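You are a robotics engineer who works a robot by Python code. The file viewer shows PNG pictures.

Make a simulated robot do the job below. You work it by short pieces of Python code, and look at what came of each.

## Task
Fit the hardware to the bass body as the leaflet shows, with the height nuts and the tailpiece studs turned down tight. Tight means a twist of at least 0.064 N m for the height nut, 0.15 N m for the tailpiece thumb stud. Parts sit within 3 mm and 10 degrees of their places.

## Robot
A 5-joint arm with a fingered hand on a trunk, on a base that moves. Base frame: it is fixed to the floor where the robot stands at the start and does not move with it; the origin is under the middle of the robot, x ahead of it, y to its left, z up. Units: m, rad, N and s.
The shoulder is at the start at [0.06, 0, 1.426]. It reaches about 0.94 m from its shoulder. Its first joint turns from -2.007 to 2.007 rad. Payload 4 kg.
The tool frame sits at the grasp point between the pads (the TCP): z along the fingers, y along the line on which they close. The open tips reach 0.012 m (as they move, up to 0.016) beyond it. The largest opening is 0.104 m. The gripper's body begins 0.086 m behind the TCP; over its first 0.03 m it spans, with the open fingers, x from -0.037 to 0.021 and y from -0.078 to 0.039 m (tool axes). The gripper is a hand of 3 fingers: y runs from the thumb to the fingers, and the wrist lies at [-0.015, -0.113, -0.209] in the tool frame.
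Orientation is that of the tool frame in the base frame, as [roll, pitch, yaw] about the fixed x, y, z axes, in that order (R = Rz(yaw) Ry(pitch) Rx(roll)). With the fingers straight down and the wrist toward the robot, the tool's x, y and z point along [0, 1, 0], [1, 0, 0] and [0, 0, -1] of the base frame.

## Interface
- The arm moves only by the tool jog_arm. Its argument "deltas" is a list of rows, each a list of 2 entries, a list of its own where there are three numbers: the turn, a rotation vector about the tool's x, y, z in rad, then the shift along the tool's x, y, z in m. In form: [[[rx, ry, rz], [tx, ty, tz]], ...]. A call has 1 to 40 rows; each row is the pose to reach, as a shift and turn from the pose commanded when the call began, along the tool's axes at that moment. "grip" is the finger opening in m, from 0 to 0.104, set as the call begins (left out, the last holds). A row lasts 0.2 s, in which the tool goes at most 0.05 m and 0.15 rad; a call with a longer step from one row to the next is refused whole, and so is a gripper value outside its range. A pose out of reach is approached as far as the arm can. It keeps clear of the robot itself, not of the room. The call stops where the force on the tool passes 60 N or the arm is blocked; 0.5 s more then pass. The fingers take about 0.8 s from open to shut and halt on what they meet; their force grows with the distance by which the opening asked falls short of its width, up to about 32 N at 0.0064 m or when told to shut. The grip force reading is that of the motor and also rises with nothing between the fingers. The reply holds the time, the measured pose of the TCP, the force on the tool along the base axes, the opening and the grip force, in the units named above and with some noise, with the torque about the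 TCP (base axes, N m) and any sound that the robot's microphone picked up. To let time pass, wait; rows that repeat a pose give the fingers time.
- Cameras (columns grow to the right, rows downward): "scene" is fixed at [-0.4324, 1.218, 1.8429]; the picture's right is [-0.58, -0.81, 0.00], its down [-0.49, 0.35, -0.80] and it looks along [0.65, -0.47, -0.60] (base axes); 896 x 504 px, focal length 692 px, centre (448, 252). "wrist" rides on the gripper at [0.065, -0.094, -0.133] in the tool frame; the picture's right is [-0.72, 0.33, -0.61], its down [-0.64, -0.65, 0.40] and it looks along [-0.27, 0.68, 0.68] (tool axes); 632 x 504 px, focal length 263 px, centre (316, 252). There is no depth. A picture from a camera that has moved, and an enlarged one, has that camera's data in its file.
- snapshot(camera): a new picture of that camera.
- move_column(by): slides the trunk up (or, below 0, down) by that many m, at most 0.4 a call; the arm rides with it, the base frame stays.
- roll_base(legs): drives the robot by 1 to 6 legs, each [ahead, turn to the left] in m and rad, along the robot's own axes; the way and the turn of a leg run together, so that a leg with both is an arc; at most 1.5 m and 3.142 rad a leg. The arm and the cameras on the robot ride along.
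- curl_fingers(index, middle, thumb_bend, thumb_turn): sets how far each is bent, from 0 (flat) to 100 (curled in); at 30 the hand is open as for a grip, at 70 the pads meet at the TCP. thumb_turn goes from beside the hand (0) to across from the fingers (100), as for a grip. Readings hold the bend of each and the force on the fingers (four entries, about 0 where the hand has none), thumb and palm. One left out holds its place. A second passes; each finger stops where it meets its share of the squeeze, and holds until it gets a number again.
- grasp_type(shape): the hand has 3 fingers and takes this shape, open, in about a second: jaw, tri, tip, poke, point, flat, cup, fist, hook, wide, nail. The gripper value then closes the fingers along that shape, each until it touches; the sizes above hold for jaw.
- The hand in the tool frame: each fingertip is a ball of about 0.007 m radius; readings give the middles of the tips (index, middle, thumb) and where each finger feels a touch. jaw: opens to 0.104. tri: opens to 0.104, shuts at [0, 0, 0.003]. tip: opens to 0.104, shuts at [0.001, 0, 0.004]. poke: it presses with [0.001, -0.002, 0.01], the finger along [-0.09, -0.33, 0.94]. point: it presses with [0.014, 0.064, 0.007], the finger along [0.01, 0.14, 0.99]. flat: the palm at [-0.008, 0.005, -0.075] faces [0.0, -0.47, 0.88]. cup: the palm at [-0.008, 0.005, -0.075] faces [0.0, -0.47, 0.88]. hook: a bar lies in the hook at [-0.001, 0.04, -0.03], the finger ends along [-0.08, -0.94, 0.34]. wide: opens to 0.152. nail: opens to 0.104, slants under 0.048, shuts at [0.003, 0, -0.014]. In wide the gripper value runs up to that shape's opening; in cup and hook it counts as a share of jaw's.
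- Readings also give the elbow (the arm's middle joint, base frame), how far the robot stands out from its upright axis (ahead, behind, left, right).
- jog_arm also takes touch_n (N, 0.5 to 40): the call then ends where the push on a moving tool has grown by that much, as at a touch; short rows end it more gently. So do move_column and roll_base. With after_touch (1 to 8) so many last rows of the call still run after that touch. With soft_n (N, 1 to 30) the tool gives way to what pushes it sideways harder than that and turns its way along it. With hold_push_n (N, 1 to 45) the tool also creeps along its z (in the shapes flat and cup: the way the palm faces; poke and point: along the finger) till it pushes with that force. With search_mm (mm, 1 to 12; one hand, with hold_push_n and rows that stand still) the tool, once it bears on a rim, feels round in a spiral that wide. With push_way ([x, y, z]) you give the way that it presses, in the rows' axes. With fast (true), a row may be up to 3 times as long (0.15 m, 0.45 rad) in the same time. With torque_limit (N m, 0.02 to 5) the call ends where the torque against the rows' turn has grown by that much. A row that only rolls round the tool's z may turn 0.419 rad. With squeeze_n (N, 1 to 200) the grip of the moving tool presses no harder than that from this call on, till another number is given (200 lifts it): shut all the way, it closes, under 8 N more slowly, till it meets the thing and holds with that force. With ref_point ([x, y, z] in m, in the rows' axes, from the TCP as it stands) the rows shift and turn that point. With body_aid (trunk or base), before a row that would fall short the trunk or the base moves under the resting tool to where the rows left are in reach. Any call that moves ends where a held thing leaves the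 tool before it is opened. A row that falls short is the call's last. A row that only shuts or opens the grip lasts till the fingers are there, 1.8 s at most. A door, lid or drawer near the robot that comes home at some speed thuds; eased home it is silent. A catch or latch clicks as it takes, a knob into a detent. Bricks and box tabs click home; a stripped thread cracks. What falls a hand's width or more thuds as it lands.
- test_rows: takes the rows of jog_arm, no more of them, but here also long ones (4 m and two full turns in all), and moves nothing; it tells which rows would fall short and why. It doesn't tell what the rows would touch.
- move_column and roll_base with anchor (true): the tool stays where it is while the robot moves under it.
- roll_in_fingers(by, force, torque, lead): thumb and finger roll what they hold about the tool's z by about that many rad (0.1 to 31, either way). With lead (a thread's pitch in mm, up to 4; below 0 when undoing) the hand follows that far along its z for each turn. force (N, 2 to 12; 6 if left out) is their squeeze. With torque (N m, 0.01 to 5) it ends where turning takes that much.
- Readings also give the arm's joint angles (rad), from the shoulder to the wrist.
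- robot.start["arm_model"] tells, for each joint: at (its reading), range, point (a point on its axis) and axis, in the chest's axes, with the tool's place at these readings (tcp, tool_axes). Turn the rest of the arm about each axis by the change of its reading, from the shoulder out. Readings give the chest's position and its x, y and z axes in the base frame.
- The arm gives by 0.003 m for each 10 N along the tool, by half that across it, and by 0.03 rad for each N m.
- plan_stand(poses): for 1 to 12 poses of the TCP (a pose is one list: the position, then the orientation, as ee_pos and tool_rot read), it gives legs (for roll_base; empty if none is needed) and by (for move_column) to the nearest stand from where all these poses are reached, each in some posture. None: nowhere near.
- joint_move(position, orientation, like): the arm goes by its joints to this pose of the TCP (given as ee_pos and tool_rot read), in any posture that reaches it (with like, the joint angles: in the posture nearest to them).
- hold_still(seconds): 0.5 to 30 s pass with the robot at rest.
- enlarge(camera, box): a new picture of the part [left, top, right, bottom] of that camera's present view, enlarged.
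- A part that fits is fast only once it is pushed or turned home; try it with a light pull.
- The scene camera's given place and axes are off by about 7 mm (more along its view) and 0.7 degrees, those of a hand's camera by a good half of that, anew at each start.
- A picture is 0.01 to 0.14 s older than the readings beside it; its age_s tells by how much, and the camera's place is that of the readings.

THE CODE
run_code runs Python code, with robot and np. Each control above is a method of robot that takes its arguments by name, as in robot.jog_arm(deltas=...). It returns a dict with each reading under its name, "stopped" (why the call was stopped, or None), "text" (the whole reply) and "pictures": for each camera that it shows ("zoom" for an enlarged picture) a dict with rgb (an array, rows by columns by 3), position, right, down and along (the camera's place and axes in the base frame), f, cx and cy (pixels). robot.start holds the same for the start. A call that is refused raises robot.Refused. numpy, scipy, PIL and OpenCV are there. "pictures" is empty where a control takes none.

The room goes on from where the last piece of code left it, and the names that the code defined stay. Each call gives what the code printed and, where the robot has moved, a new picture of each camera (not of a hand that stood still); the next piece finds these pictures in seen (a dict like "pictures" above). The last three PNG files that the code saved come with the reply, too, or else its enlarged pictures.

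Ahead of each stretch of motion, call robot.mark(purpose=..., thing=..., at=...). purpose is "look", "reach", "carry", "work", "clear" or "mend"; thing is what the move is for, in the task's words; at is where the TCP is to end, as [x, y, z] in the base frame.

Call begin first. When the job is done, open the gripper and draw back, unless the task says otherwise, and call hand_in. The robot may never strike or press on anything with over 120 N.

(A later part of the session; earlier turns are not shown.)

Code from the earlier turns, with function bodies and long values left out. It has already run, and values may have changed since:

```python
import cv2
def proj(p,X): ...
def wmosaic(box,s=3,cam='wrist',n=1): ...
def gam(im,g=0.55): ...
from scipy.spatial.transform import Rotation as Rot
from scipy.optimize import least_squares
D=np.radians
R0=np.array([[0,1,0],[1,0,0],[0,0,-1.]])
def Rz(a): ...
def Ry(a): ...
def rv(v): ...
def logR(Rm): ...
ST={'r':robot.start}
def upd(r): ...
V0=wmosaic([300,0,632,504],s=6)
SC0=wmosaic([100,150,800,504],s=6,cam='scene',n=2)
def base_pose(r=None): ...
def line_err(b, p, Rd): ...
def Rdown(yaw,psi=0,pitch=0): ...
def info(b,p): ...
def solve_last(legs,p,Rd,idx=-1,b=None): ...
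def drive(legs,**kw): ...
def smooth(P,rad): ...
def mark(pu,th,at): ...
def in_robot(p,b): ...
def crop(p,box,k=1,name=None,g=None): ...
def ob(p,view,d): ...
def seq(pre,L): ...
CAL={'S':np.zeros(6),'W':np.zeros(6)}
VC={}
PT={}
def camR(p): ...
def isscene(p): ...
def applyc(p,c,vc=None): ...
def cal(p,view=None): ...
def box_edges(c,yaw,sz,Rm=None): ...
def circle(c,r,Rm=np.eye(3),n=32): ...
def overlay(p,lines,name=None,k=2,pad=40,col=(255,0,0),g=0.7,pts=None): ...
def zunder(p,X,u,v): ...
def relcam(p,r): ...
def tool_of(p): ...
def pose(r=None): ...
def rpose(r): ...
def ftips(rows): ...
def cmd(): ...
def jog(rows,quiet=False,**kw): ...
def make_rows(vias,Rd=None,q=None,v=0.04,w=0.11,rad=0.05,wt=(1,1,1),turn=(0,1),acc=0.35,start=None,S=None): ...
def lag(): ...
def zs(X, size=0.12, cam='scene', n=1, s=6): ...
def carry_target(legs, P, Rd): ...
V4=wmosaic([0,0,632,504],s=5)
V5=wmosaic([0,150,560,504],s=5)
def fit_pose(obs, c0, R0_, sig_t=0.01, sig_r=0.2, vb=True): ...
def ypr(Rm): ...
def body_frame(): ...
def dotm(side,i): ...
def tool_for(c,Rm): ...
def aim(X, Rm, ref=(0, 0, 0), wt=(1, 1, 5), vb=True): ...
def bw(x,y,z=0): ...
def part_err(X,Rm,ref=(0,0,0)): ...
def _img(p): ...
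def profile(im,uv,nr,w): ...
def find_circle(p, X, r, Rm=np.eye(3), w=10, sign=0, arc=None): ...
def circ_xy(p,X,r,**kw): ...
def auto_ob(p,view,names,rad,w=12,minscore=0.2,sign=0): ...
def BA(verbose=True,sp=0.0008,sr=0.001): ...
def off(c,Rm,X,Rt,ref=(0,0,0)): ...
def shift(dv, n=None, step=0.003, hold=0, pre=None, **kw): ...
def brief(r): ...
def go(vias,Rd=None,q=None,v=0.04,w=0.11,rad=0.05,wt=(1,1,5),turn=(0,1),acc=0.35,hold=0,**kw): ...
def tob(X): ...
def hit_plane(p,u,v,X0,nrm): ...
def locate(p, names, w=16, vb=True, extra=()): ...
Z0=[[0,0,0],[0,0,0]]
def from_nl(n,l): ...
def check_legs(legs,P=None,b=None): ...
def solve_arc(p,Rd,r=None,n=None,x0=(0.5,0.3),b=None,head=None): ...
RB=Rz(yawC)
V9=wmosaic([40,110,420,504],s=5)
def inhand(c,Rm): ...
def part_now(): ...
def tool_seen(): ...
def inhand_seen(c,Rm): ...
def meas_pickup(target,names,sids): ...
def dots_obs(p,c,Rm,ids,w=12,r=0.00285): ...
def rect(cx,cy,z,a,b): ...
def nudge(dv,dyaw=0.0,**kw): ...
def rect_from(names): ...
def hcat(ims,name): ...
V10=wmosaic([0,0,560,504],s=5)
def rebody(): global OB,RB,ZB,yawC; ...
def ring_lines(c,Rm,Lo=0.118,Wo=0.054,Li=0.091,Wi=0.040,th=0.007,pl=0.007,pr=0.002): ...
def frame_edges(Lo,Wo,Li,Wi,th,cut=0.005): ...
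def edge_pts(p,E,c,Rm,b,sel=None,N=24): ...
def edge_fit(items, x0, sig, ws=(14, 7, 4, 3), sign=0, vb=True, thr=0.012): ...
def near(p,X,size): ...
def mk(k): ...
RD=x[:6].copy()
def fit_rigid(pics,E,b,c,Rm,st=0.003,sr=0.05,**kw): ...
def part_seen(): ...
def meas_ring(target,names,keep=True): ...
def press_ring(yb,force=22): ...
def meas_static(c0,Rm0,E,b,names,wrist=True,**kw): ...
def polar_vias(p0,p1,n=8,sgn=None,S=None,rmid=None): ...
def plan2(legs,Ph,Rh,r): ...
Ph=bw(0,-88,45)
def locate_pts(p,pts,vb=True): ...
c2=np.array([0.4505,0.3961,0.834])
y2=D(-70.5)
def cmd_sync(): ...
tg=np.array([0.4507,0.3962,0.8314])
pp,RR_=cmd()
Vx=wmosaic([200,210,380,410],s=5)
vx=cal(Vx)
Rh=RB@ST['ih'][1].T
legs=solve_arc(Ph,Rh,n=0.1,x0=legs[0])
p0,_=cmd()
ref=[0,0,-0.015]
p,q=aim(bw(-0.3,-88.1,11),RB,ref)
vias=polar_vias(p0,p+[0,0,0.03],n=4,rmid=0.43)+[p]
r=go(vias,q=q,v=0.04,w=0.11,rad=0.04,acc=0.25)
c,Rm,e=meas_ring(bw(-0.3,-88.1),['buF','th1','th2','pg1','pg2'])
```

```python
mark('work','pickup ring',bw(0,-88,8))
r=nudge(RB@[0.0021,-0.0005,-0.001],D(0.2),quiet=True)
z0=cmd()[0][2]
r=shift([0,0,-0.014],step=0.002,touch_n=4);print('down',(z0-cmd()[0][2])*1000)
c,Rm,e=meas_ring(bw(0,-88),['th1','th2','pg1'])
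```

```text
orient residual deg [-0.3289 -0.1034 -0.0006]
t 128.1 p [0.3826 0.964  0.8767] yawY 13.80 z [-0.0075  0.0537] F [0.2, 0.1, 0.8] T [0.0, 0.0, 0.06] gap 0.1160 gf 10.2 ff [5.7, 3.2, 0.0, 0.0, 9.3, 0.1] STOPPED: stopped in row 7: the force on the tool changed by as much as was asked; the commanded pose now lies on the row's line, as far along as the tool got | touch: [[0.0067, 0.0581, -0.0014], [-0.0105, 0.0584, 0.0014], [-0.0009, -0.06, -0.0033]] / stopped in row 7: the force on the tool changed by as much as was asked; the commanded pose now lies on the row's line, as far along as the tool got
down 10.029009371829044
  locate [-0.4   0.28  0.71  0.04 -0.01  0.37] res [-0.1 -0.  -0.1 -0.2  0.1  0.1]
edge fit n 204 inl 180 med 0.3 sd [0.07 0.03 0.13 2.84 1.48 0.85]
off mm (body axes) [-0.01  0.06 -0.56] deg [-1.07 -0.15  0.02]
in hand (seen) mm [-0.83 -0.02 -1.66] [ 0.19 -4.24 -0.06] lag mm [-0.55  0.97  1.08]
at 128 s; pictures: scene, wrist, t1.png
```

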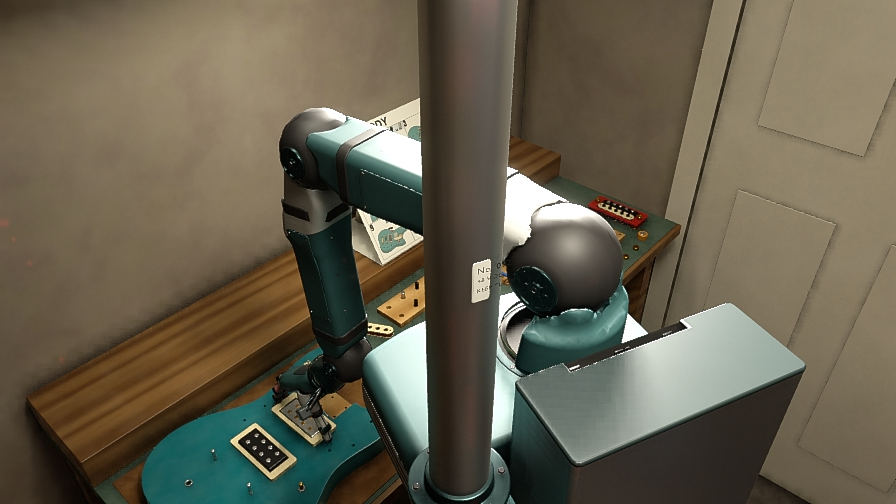

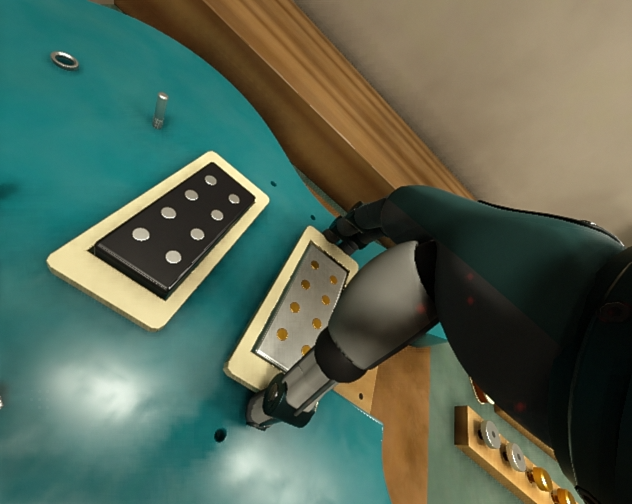

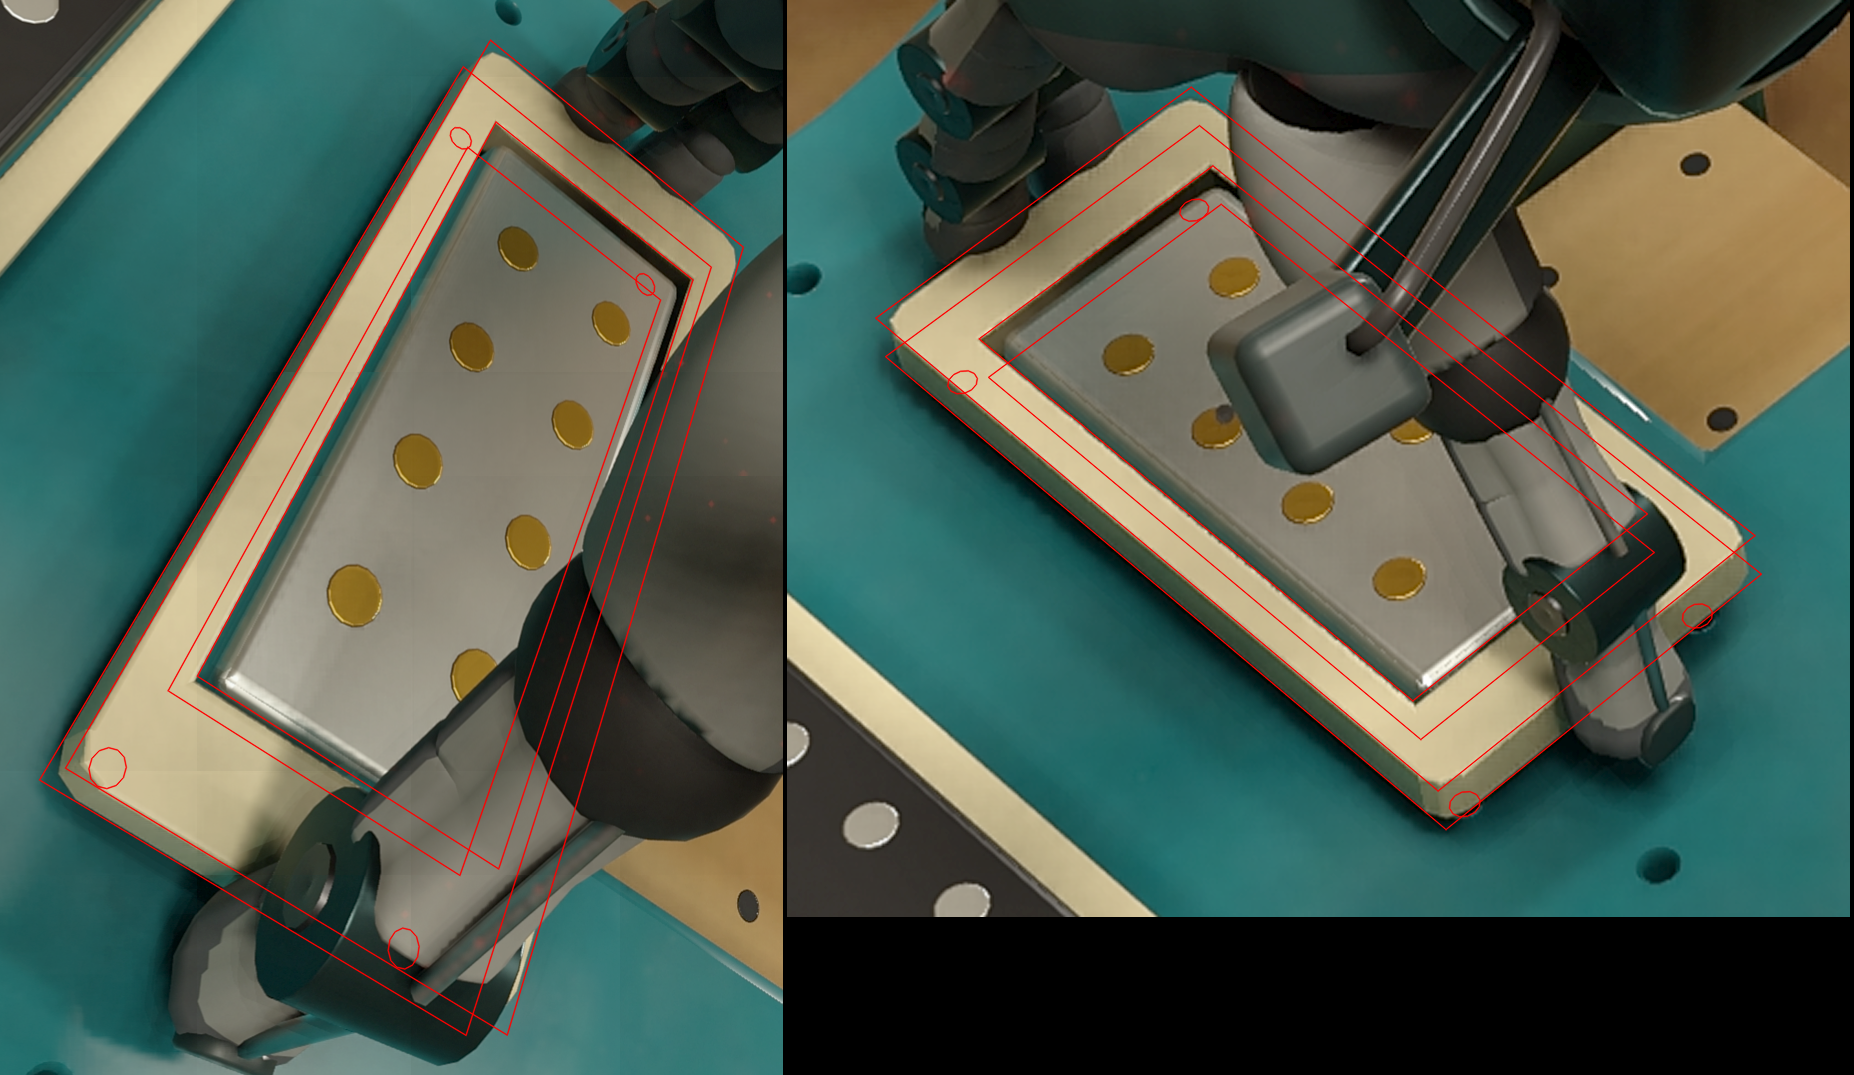

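```python
r=shift([0,0,-0.004],n=2)
r=shift([0,0,0.004],n=1,quiet=True)
r=jog([Z0],grip=0.126,squeeze_n=200,quiet=True)
p0,_=cmd();P=bw(0.6,-88+1.5,26.5)
mark('work','pickup ring',bw(0,-88,20))
r=go([p0+[0,0,0.006],P],Rd=RB@Ry(D(-0.3))@R0,wt=(1,1,0.2),v=0.015,rad=0.004)
r=jog([Z0],grip=0.094);pp,RR_=rpose(r);print(np.round([tob(pp+RR_@np.array(t)) for t in r['fingertips']],1))
assert max(r['finger forces'])<1
r=jog([Z0]*7,hold_push_n=22);pp,RR_=rpose(r);print(np.round([tob(pp+RR_@np.array(t)) for t in r['fingertips']],1))
(c,Rm),pics=meas_static(bw(0,-88,8.3),RB,frame_edges(*RD[:5]),RD[5],['th1','th2','pg1'],st=[0.0003,0.0003,0.003],sr=[0.03,0.03,0.003],sign=-1,ws=(22,10,5,3));off(c,Rm,bw(0,-88),RB)
hcat([overlay(p,ring_lines(c,Rm,th=0.008),k=k) for p,k in zip(pics,(1,2.2))],'t1.png')
```

```text
t 129.0 p [0.3822 0.9642 0.8737] yawY 14.09 z [-0.0072  0.0518] F [-1.8, -0.2, 5.9] T [0.02, -0.11, -0.01] gap 0.1167 gf 10.3 ff [5.7, 3.6, 0.1, 0.1, 10.4, 0.0] | touch: [[0.006, 0.058, -0.0019], [-0.0121, 0.06, 0.0033], [0.0002, -0.0602, -0.0036]]
  orient residual deg [0.2276 0.0668 4.1181]
t 131.9 p [0.3812 0.9653 0.8915] yawY 17.94 z [0.0054 0.008 ] F [-0.6, 0.0, -0.7] T [0.0, -0.03, 0.01] gap 0.1248 gf 0.1 ff [0.0, 0.1, 0.0, 0.0, 0.1, 0.0] | 
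t 133.7 p [0.3838 0.9644 0.8912] yawY 17.94 z [0.0054 0.008 ] F [-0.3, 0.4, -0.7] T [-0.01, -0.01, -0.01] gap 0.0949 gf 0.0 ff [0.0, 0.1, 0.0, 0.1, 0.0, 0.1] | mean force: [0.05, -0.1, -0.13]
[[ 55.1 -76.4  23.7]
 [ 56.  -93.6  23. ]
 [-53.  -90.4  23.2]]
t 135.4 p [0.3838 0.9652 0.8823] yawY 18.12 z [0.0231 0.0086] F [-3.1, 1.4, 20.1] T [0.04, -0.49, 0.03] gap 0.0932 gf 0.1 ff [0.0, 14.7, 0.0, 0.0, 5.4, 0.1] | mean force: [-1.62, 0.8, 13.48] / touch: [-, [-0.0098, 0.0548, 0.0111], [0.0004, -0.0548, 0.0086]] / heard: snap
[[ 55.3 -75.5  15.7]
 [ 56.7 -92.6  16.1]
 [-53.6 -90.   14.6]]
  locate [ 1.15 -0.38  0.56 -0.09 -0.2   0.2 ] res [ 0.  -0.1 -0.1 -0.   0.1  0. ]
edge fit n 158 inl 143 med 0.22 sd [0.06 0.04 0.11 2.95 1.31 1.03]
off mm (body axes) [0.02 0.06 8.26] deg [-0.05 -0.09  0.03]
at 135 s; pictures: scene, wrist, t1.png
```

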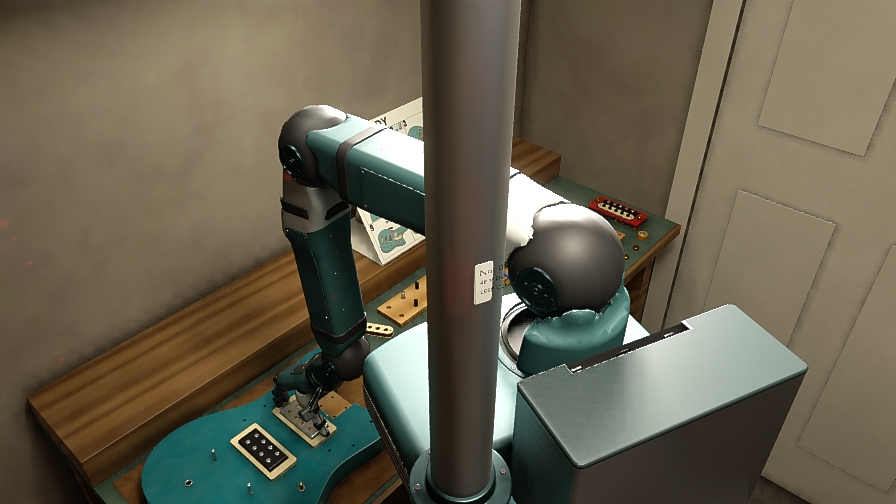

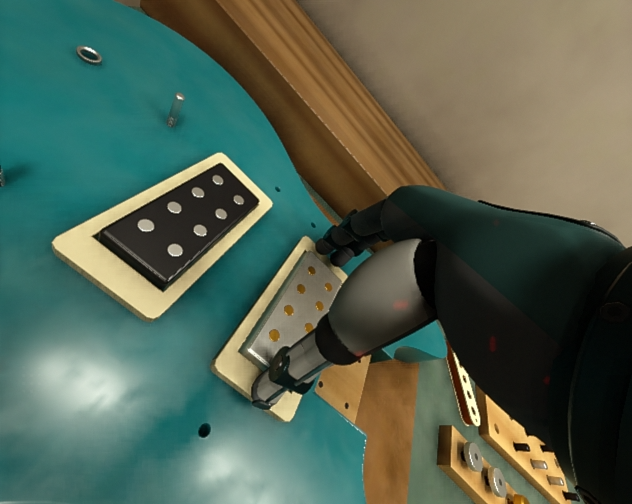

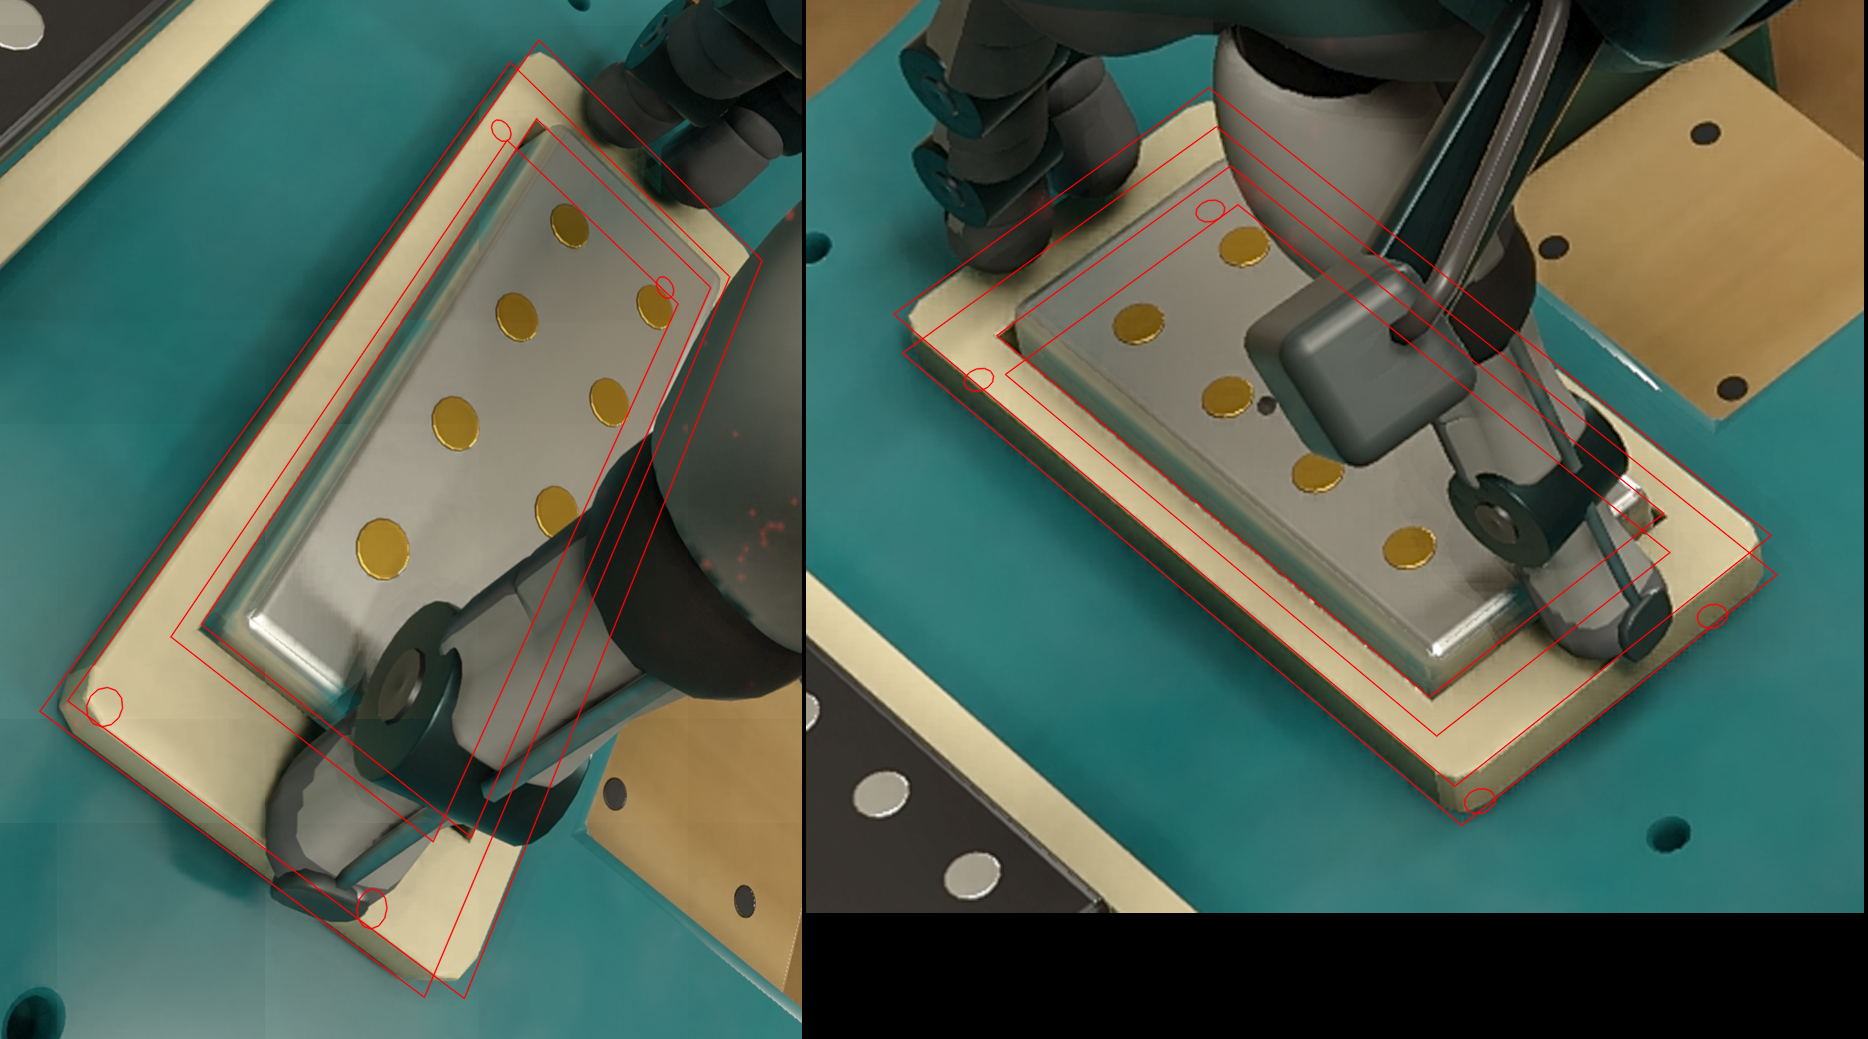

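```python
def cyl(c,r,h,Rm=np.eye(3)): return [circle(c,r,Rm),circle(c-Rm[:,2]*h,r,Rm)]
for n in ['nut1','nut2','st1','st2','postF','postN']: print(n,PT[n],np.round(tob(PT[n]),1))
v10=cal(V10,'V10');v0=cal(V0,'V0');sc=cal(SC0);v5=cal(V5,'V5');v4=cal(V4,'V4')
E=cyl(PT['nut1'],0.011,0.007)+[circle(PT['nut1'],0.003)]
E2=cyl(PT['st1'],0.009,0.009)
hcat([overlay(v10,E,k=3,pad=25),overlay(v0,E,k=4,pad=30),overlay(sc,E,k=4,pad=25),overlay(v5,E,k=2.5,pad=30)],'t1.png')
hcat([overlay(v10,E2,k=3,pad=30),overlay(v4,E2,k=2,pad=40),overlay(sc,E2,k=4,pad=25),overlay(v5,E2,k=2.5,pad=40)],'t2.png')
E3=[circle(bw(50,62,z),0.0025) for z in(0,8,24.5)]
hcat([overlay(cal(V9),E3,k=4,pad=30),overlay(v0,E3,k=6,pad=20),overlay(sc,E3,k=6,pad=20)],'t3.png')
```

```text
nut1 [0.4697 0.7202 0.849 ] [  26.5 -344.2  -15.3]
nut2 [0.4769 0.6766 0.849 ] [  23.  -388.3  -15.3]
st1 [0.4844 0.6317 0.8516] [  19.5 -433.6  -12.8]
st2 [0.4929 0.5844 0.8517] [  16.3 -481.6  -12.7]
postF [0.395  1.1201 0.8888] [50.  61.9 24.4]
postN [0.2981 1.0962 0.8889] [-49.8  62.   24.5]
at 135 s; pictures: t1.png, t2.png, t3.png
```

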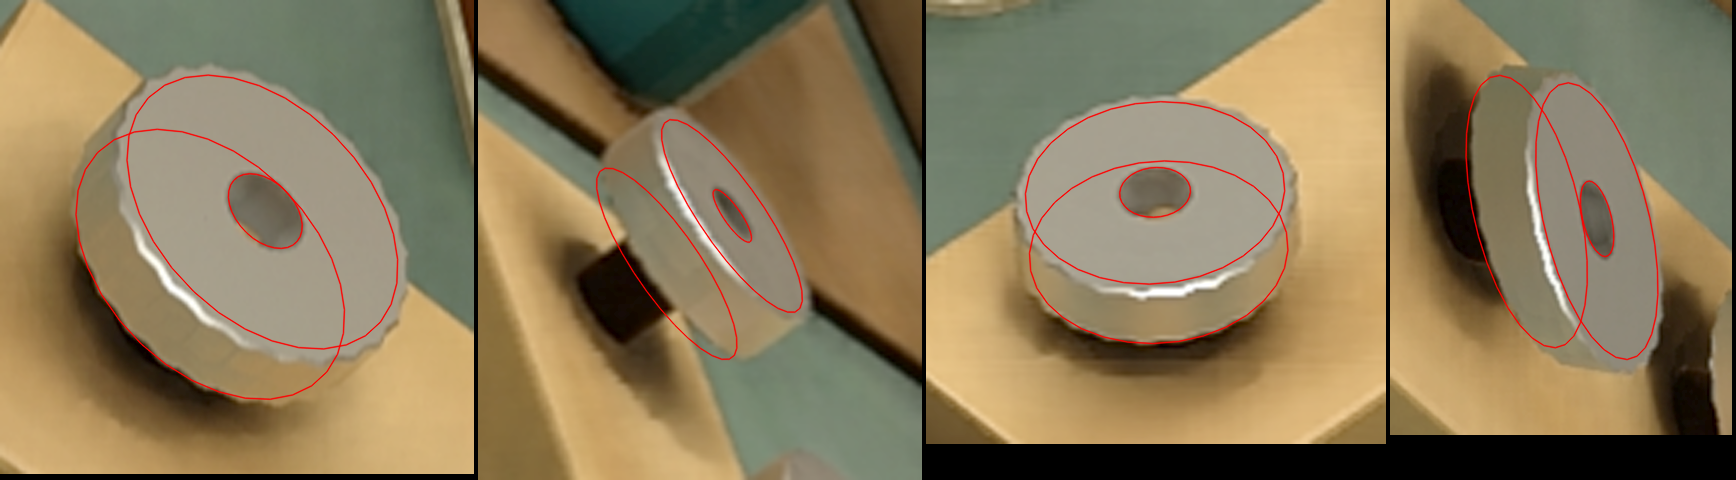

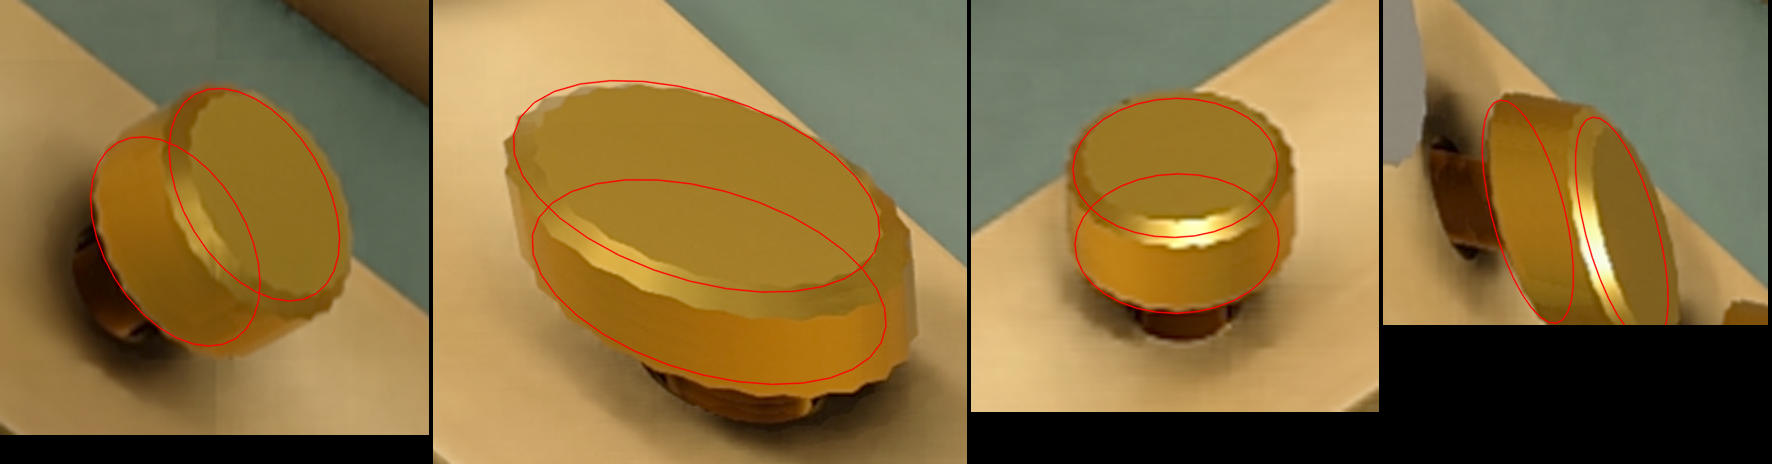

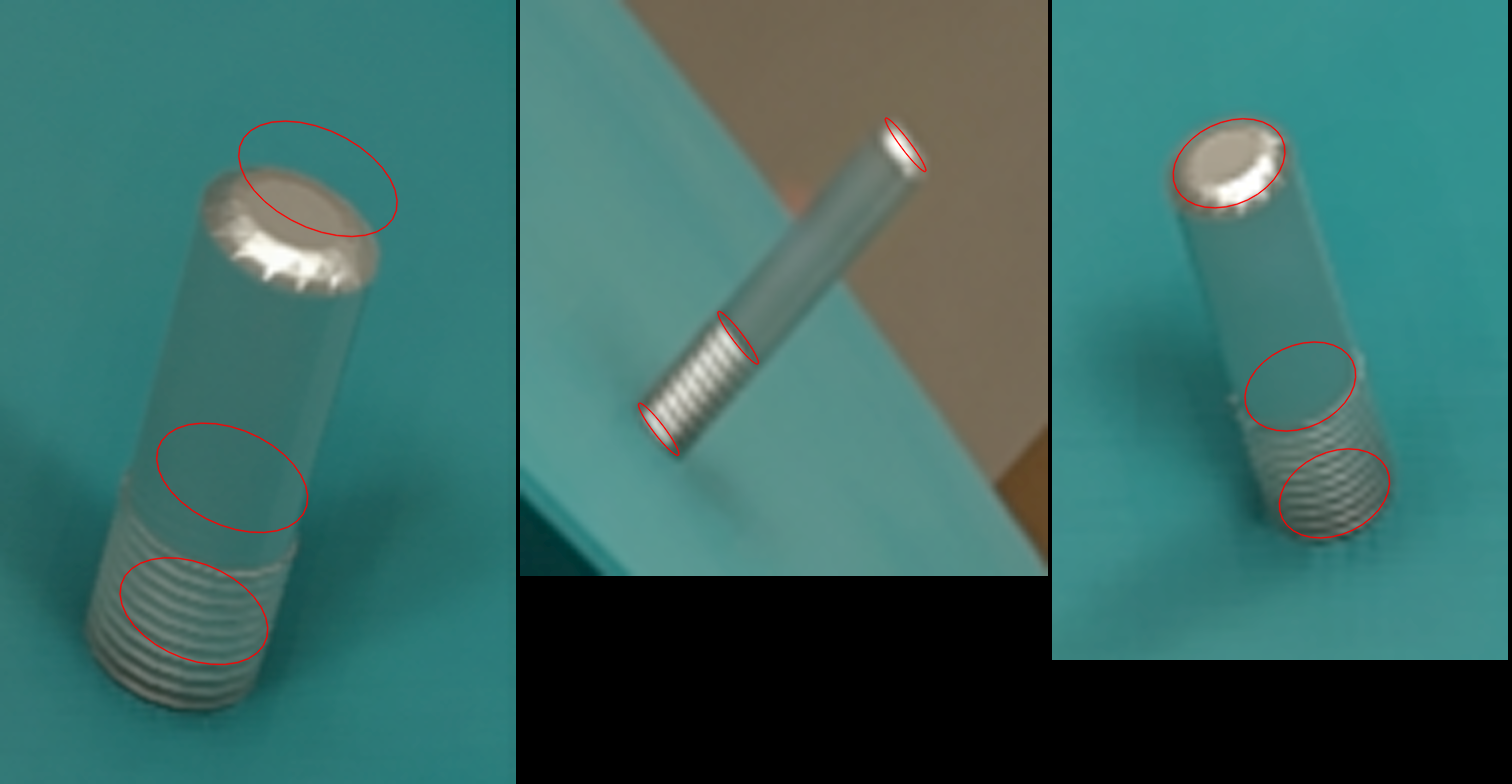

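```python
p0,_=cmd();N1=PT['nut1'].copy()
mark('reach','height nut',N1)
r=go([p0+[0,0,0.06]],v=0.035,quiet=True)
r=upd(robot.grasp_type(shape='tip'));brief(r);print(r['fingertips'],r['bend'])
p0,_=cmd()
r=go([np.r_[N1[:2],0.925],np.r_[N1[:2],0.882]],q=[0,0],v=0.04,rad=0.06,grip=0.036);print(r['fingertips'],r['bend'])
pose();Vx=wmosaic([130,130,480,460],s=4);Sx=zs(N1+[0,0,0.02],0.18)
hcat([gam(Vx['rgb'],0.7),gam(crop(Sx,[0,0,9999,9999],1.5)['rgb'],0.7)],'t1.png')
```

```text
t 137.4 p [0.3824 0.9644 0.9337] yawY 17.89 z [0.0047 0.0068] F [-0.5, -0.9, -0.5] T [0.03, 0.04, -0.02] gap 0.0975 gf 0.0 ff [0.0, 0.0, 0.0, 0.0, 0.1, 0.0] | 
[[-0.0004, 0.0578, 0.0021], [-0.009, -0.0035, -0.0454], [0.0003, -0.059, 0.0007]] [30.0, 92.0, 35.0, 97.0]
t 140.3 p [0.4696 0.7202 0.8813] yawY -11.10 z [-0.001  -0.0018] F [0.3, -0.3, 0.4] T [0.0, 0.0, -0.03] gap 0.0364 gf 0.0 ff [0.0, 0.0, 0.1, 0.1, 0.0, 0.0] | 
[[-0.0001, 0.0247, 0.0038], [-0.0087, -0.0045, -0.0465], [-0.0006, -0.0264, 0.0037]] [56.0, 93.0, 55.0, 100.0]
at 140 s; pictures: scene, wrist, t1.png
```

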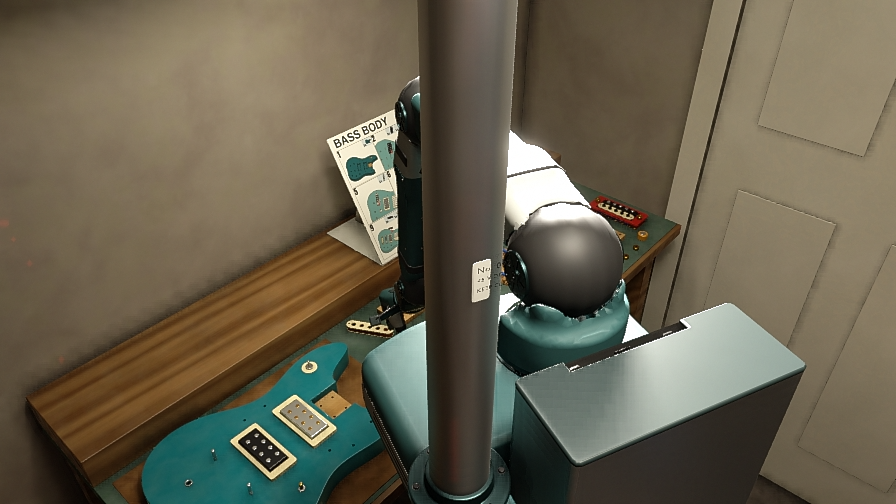

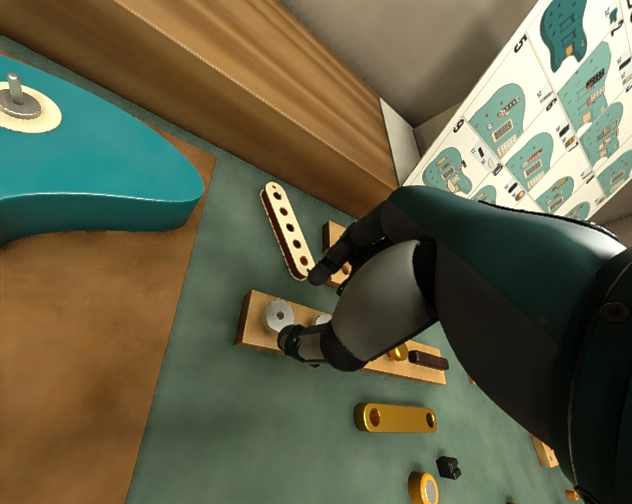

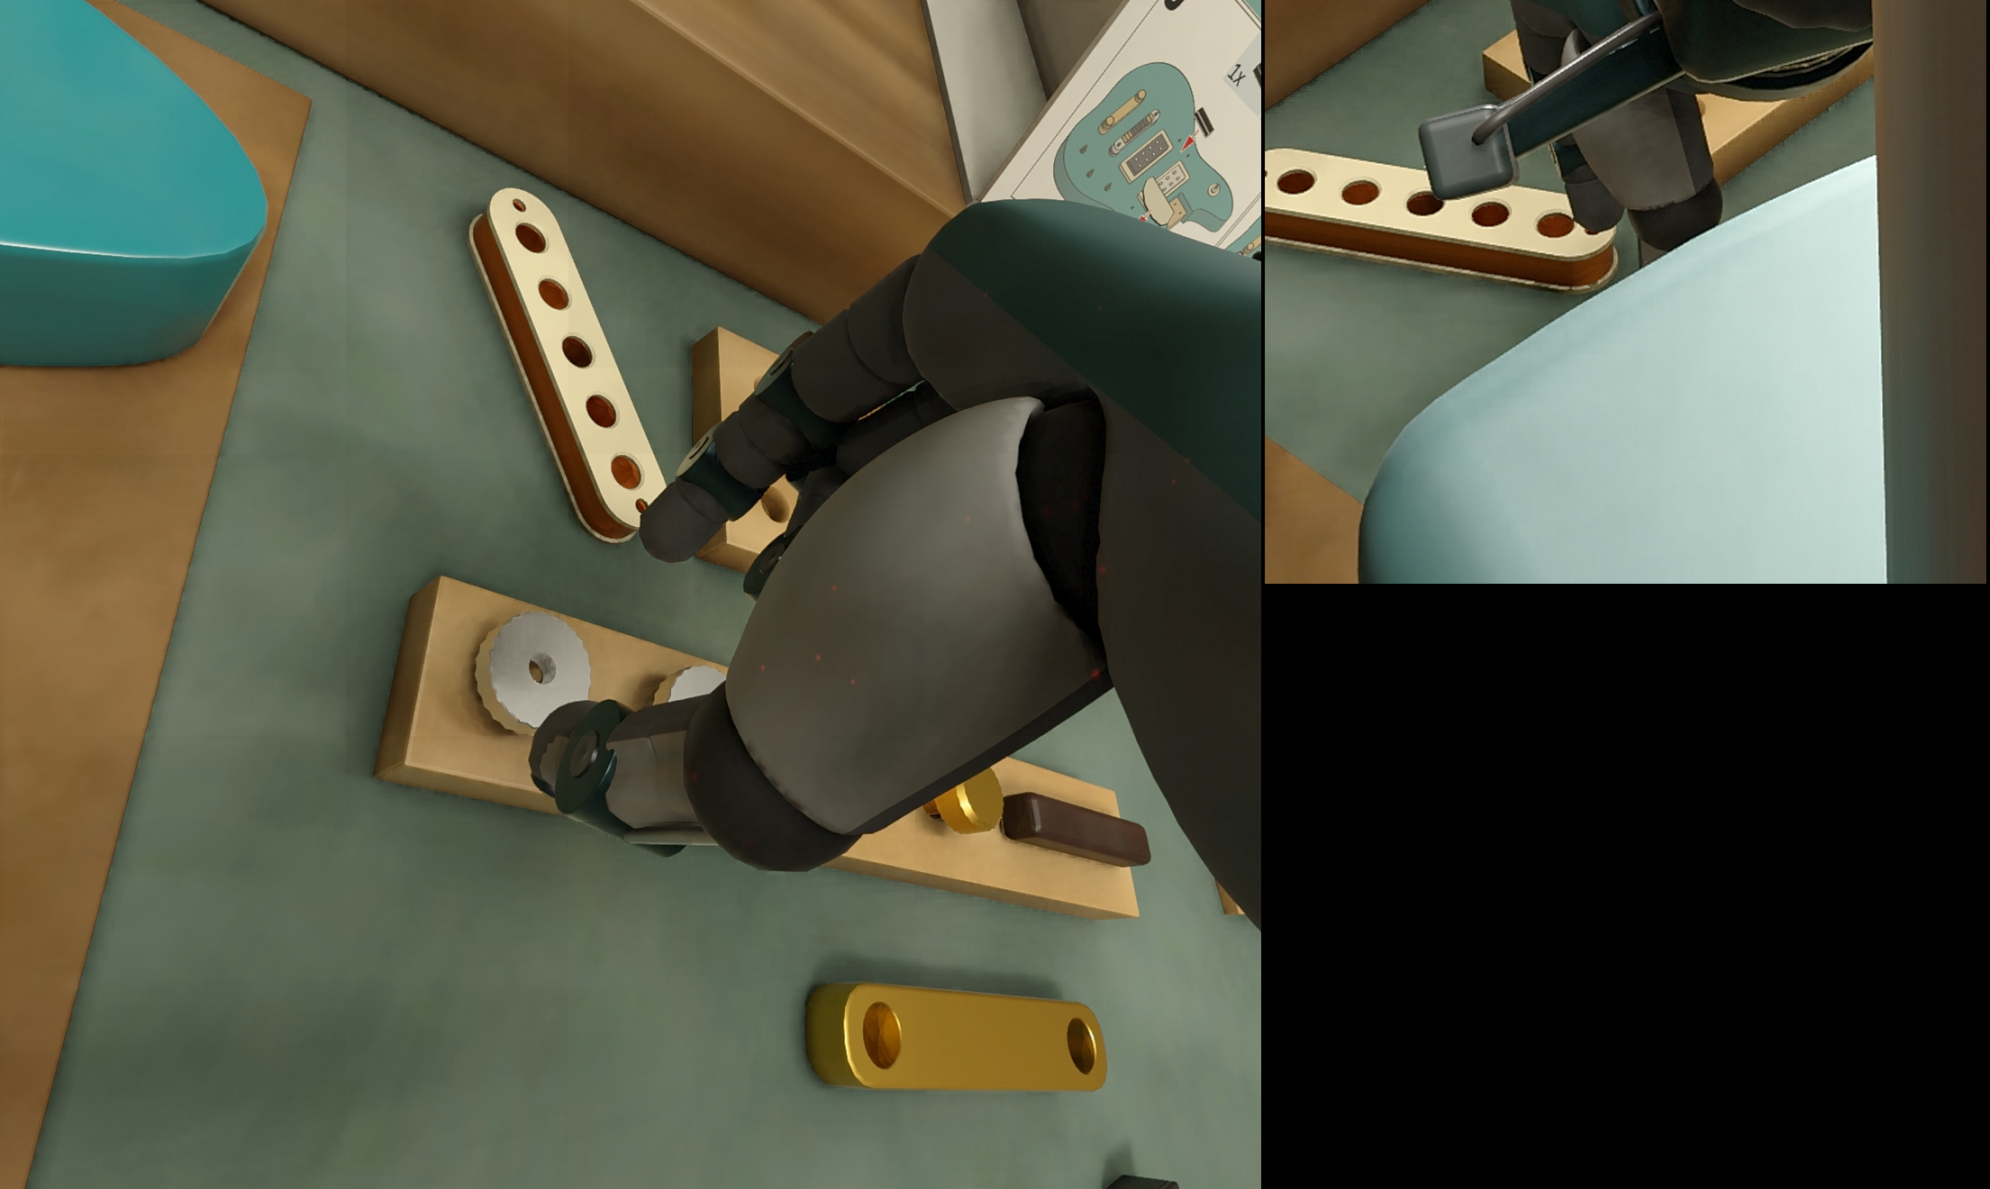

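```python
def pose_avg():
    # hand pose now: mean of the reply's reading, the camera's and the commanded one
    a,Ra=rpose(ST['r']);b,Rb=pose();c,_=cmd();return (a+b+c)/3,Rot.from_matrix([Ra,Rb]).mean().as_matrix()
def wcam(p):
    # wrist picture, calibrated, with the hand at the averaged pose
    pa,Ra=pose_avg();b,Rb=pose();dr=logR(Ra@Rb.T);w=np.array(ST['w']['position'])
    VC['now']=np.r_[pa-w-rv(dr)@(b-w),dr];return applyc(p,CAL['W'],VC['now'])
def wshot(X,size=0.05,s=6,n=1):
    pose();return zs(X,size,'wrist',s=s,n=n)
vx=wcam(wshot(N1));o=circ_xy(vx,N1,0.003,w=20);print(o,N1,pose_avg()[0],cmd()[0])
hcat([overlay(vx,cyl(o[0],0.012,0.006)+[circle(o[0],0.003)],k=2)],'t1.png')
dv=o[0]+[0,0,0.0007]-pose_avg()[0];dv=dv+pose_avg()[1]@[0.0003,0.0008,0];print(dv)
mark('reach','height nut',cmd()[0]+dv)
r=go([cmd()[0]+dv*[1,1,0.4],cmd()[0]+dv],v=0.014,rad=0.01)
r=jog([Z0]*4,grip=0.0,squeeze_n=8);print(r['fingertips'])
```

```text
(array([0.4687, 0.7207, 0.849 ]), np.float64(0.00318), np.float64(0.2685650711658747), array([207.7335, 171.4729])) [0.4697 0.7202 0.849 ] [0.4698 0.72   0.8819] [0.4697 0.7202 0.882 ]
[-0.0002  0.0008 -0.0322]
t 141.5 p [0.47   0.7204 0.8507] yawY -11.10 z [-0.001  -0.0018] F [-0.4, 0.1, -0.3] T [0.01, 0.02, -0.01] gap 0.0364 gf 0.0 ff [0.1, 0.0, 0.1, 0.1, 0.0, 0.0] | 
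t 143.6 p [0.4699 0.7205 0.8508] yawY -11.10 z [-0.001  -0.0018] F [0.1, -0.7, 0.1] T [0.0, -0.02, 0.0] gap 0.0204 gf 8.3 ff [7.8, 0.1, 0.0, 0.0, 7.8, 0.0] | mean force: [-0.07, 0.1, -0.02] / touch: [[0.001, 0.0112, 0.0044], -, [0.0002, -0.0133, 0.0031]]
[[0.0002, 0.0152, 0.0052], [-0.0079, -0.0034, -0.057], [-0.0002, -0.0198, 0.0038]]
at 144 s; pictures: scene, wrist, t1.png
```

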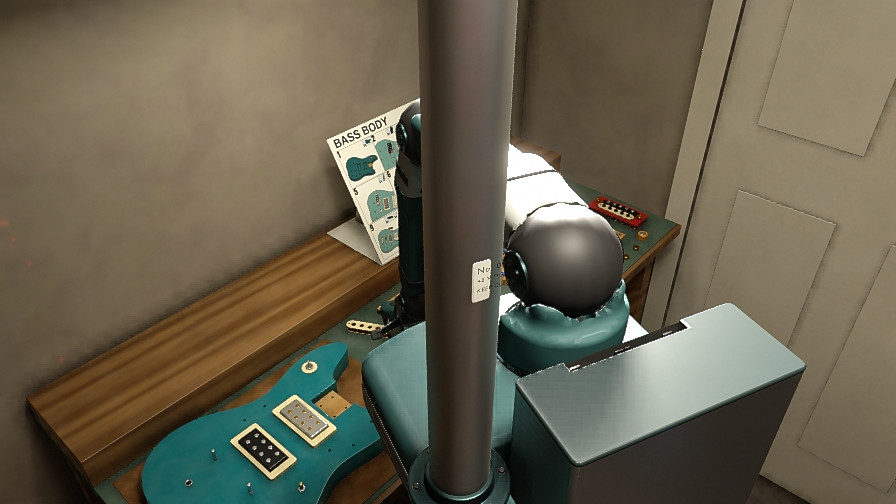

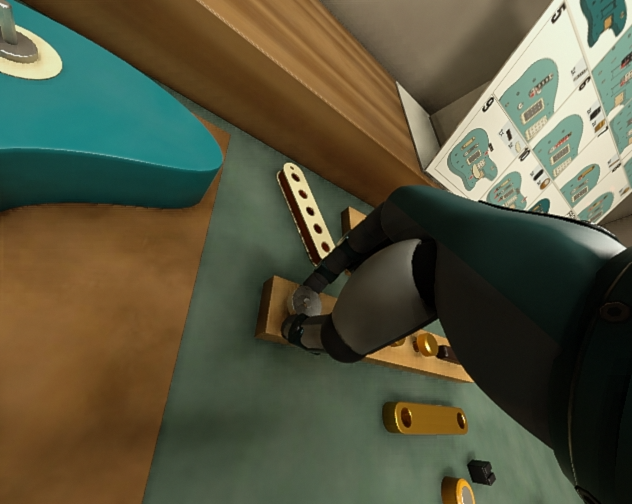

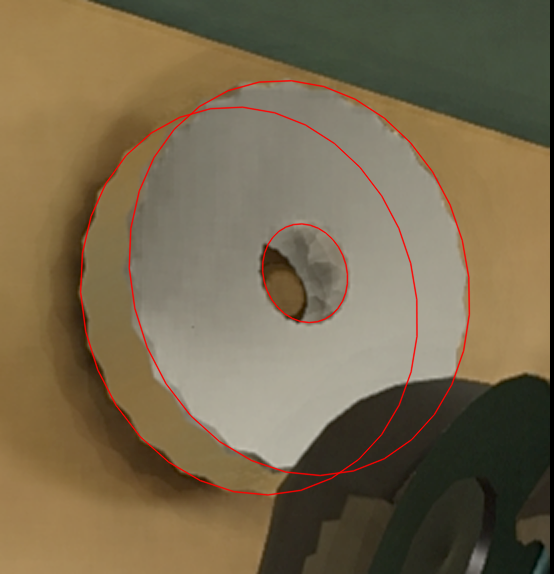

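```python
EZ=np.array([0,0,1.])
def e_circ(r,z,inner=False,up=True,c=(0,0),n=48,always=False,a0=0,a1=2*np.pi):
    t=np.linspace(a0,a1,n,endpoint=False);U=np.stack([np.cos(t),np.sin(t),0*t],1);T=np.stack([-np.sin(t),np.cos(t),0*t],1)
    return (np.r_[c,z]+r*U,T,-U if inner else U,np.tile(EZ if up else -EZ,(n,1)),np.full(n,always))
def e_line(a,b,n1,n2,n=16,always=False):
    a,b=np.array(a,float),np.array(b,float);t=np.linspace(0,1,n)[:,None];T=(b-a)/np.linalg.norm(b-a)
    return (a*(1-t)+b*t,np.tile(T,(n,1)),np.tile(n1,(n,1)).astype(float),np.tile(n2,(n,1)).astype(float),np.full(n,always))
def e_join(L): return tuple(np.concatenate([l[i] for l in L]) for i in range(5))
def pts2(p,E,c,Rm,b,sel=None):
    P,T,N1,N2,al=E;P=c+P@Rm.T;T=T@Rm.T;N1=N1@Rm.T;N2=N2@Rm.T
    P=P-b*(N1+N2)/(1+(N1*N2).sum(1))[:,None];v=P-np.array(p['position']);v/=np.linalg.norm(v,axis=1)[:,None]
    d1,d2=(v*N1).sum(1),(v*N2).sum(1);sil=(d1*d2<0)
    if sel is None: sel=(sil&(np.minimum(abs(d1),abs(d2))>0.04))|(al&((d1<0)|(d2<0)))
    P,T,N1,N2,v,sil=P[sel],T[sel],N1[sel],N2[sel],v[sel],sil[sel]
    m=np.cross(v,T);m/=np.linalg.norm(m,axis=1)[:,None];m*=np.sign((m*(N1+N2)).sum(1)+1e-9)[:,None]
    Q=P+b*np.where(sil[:,None],m,(N1+N2)/np.linalg.norm(N1+N2,axis=1)[:,None])
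    uv=proj(p,Q);tt=proj(p,Q+1e-5*T)-uv;nn=np.stack([tt[:,1],-tt[:,0]],1);nn/=np.linalg.norm(nn,axis=1)[:,None]
    nn*=np.sign(((proj(p,Q+1e-4*m)-uv)*nn).sum(1))[:,None]
    return uv,nn,sel
_edge_pts_old=edge_pts
def edge_pts(p,E,c,Rm,b,sel=None,N=24):
    return pts2(p,E,c,Rm,b,sel) if isinstance(E,tuple) else _edge_pts_old(p,E,c,Rm,b,sel,N)
def show_fit(pics,E,c,Rm,b,name='t1.png',size=700,extra=(),g=0.65,pad=0.35):
    ims=[]
    for p in pics:
        uv=edge_pts(p,E,c,Rm,b)[0];al=np.vstack([uv]+[proj(p,l) for l in extra]);lo,hi=al.min(0),al.max(0);m=(hi-lo).max()*pad
        k=size/((hi-lo).max()+2*m);q=crop(p,[lo[0]-m,lo[1]-m,hi[0]+m,hi[1]+m],k,g=g);im=np.ascontiguousarray(q['rgb']).copy()
        for u,v in edge_pts(q,E,c,Rm,b)[0]: cv2.circle(im,(int((u-0.5)*16),int((v-0.5)*16)),18,(255,0,0),-1,cv2.LINE_AA,4)
        for l in extra: cv2.polylines(im,[np.round((proj(q,l)-0.5)*16).astype(np.int32)],False,(255,255,0),1,cv2.LINE_AA,4)
        ims.append(im)
    hcat(ims,name)
NUT=e_join([e_circ(0.012,0),e_circ(0.012,-0.006,up=False),e_circ(0.00318,0,inner=True,always=True,n=32)])
pp,RR_=pose_avg();ST['ih']=(np.array([0.0003,-0.001,0.0013]),R0.T)
p0,_=cmd();T0=bw(50,62,35)
p,q=aim(T0,RB,wt=(1,1,0.0));q=[0,0]
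mark('carry','height nut',bw(50,62,12))
r=go([np.r_[p0[:2],0.93],p+[0,0,0.03],p],q=q,v=0.04,rad=0.05,acc=0.25)
pose();Vx=wmosaic([40,100,400,470],s=5);crop(Vx,[0,0,9999,9999],1,'t2.png',g=0.7);Sx=zs(T0,0.1,n=2)
hcat([gam(crop(Sx,[0,0,9999,9999],3)['rgb'],0.6)],'t3.png')
```

```text
code11:39: RuntimeWarning: invalid value encountered in divide
  return s.x,s.fun/np.array(w)
aim [0.396  1.1205 0.9007] resid deg [ 0.  0. nan]
t 147.3 p [0.3962 1.1212 0.9016] yawY 33.76 z [0.0005 0.0003] F [-0.3, 0.6, -0.3] T [-0.03, 0.0, 0.01] gap 0.0204 gf 8.1 ff [7.6, 0.0, 0.1, 0.0, 7.5, 0.0] | touch: [[0.001, 0.0117, 0.0041], -, [-0.0003, -0.0122, 0.003]]
at 147 s; pictures: scene, wrist, t2.png, t3.png
```

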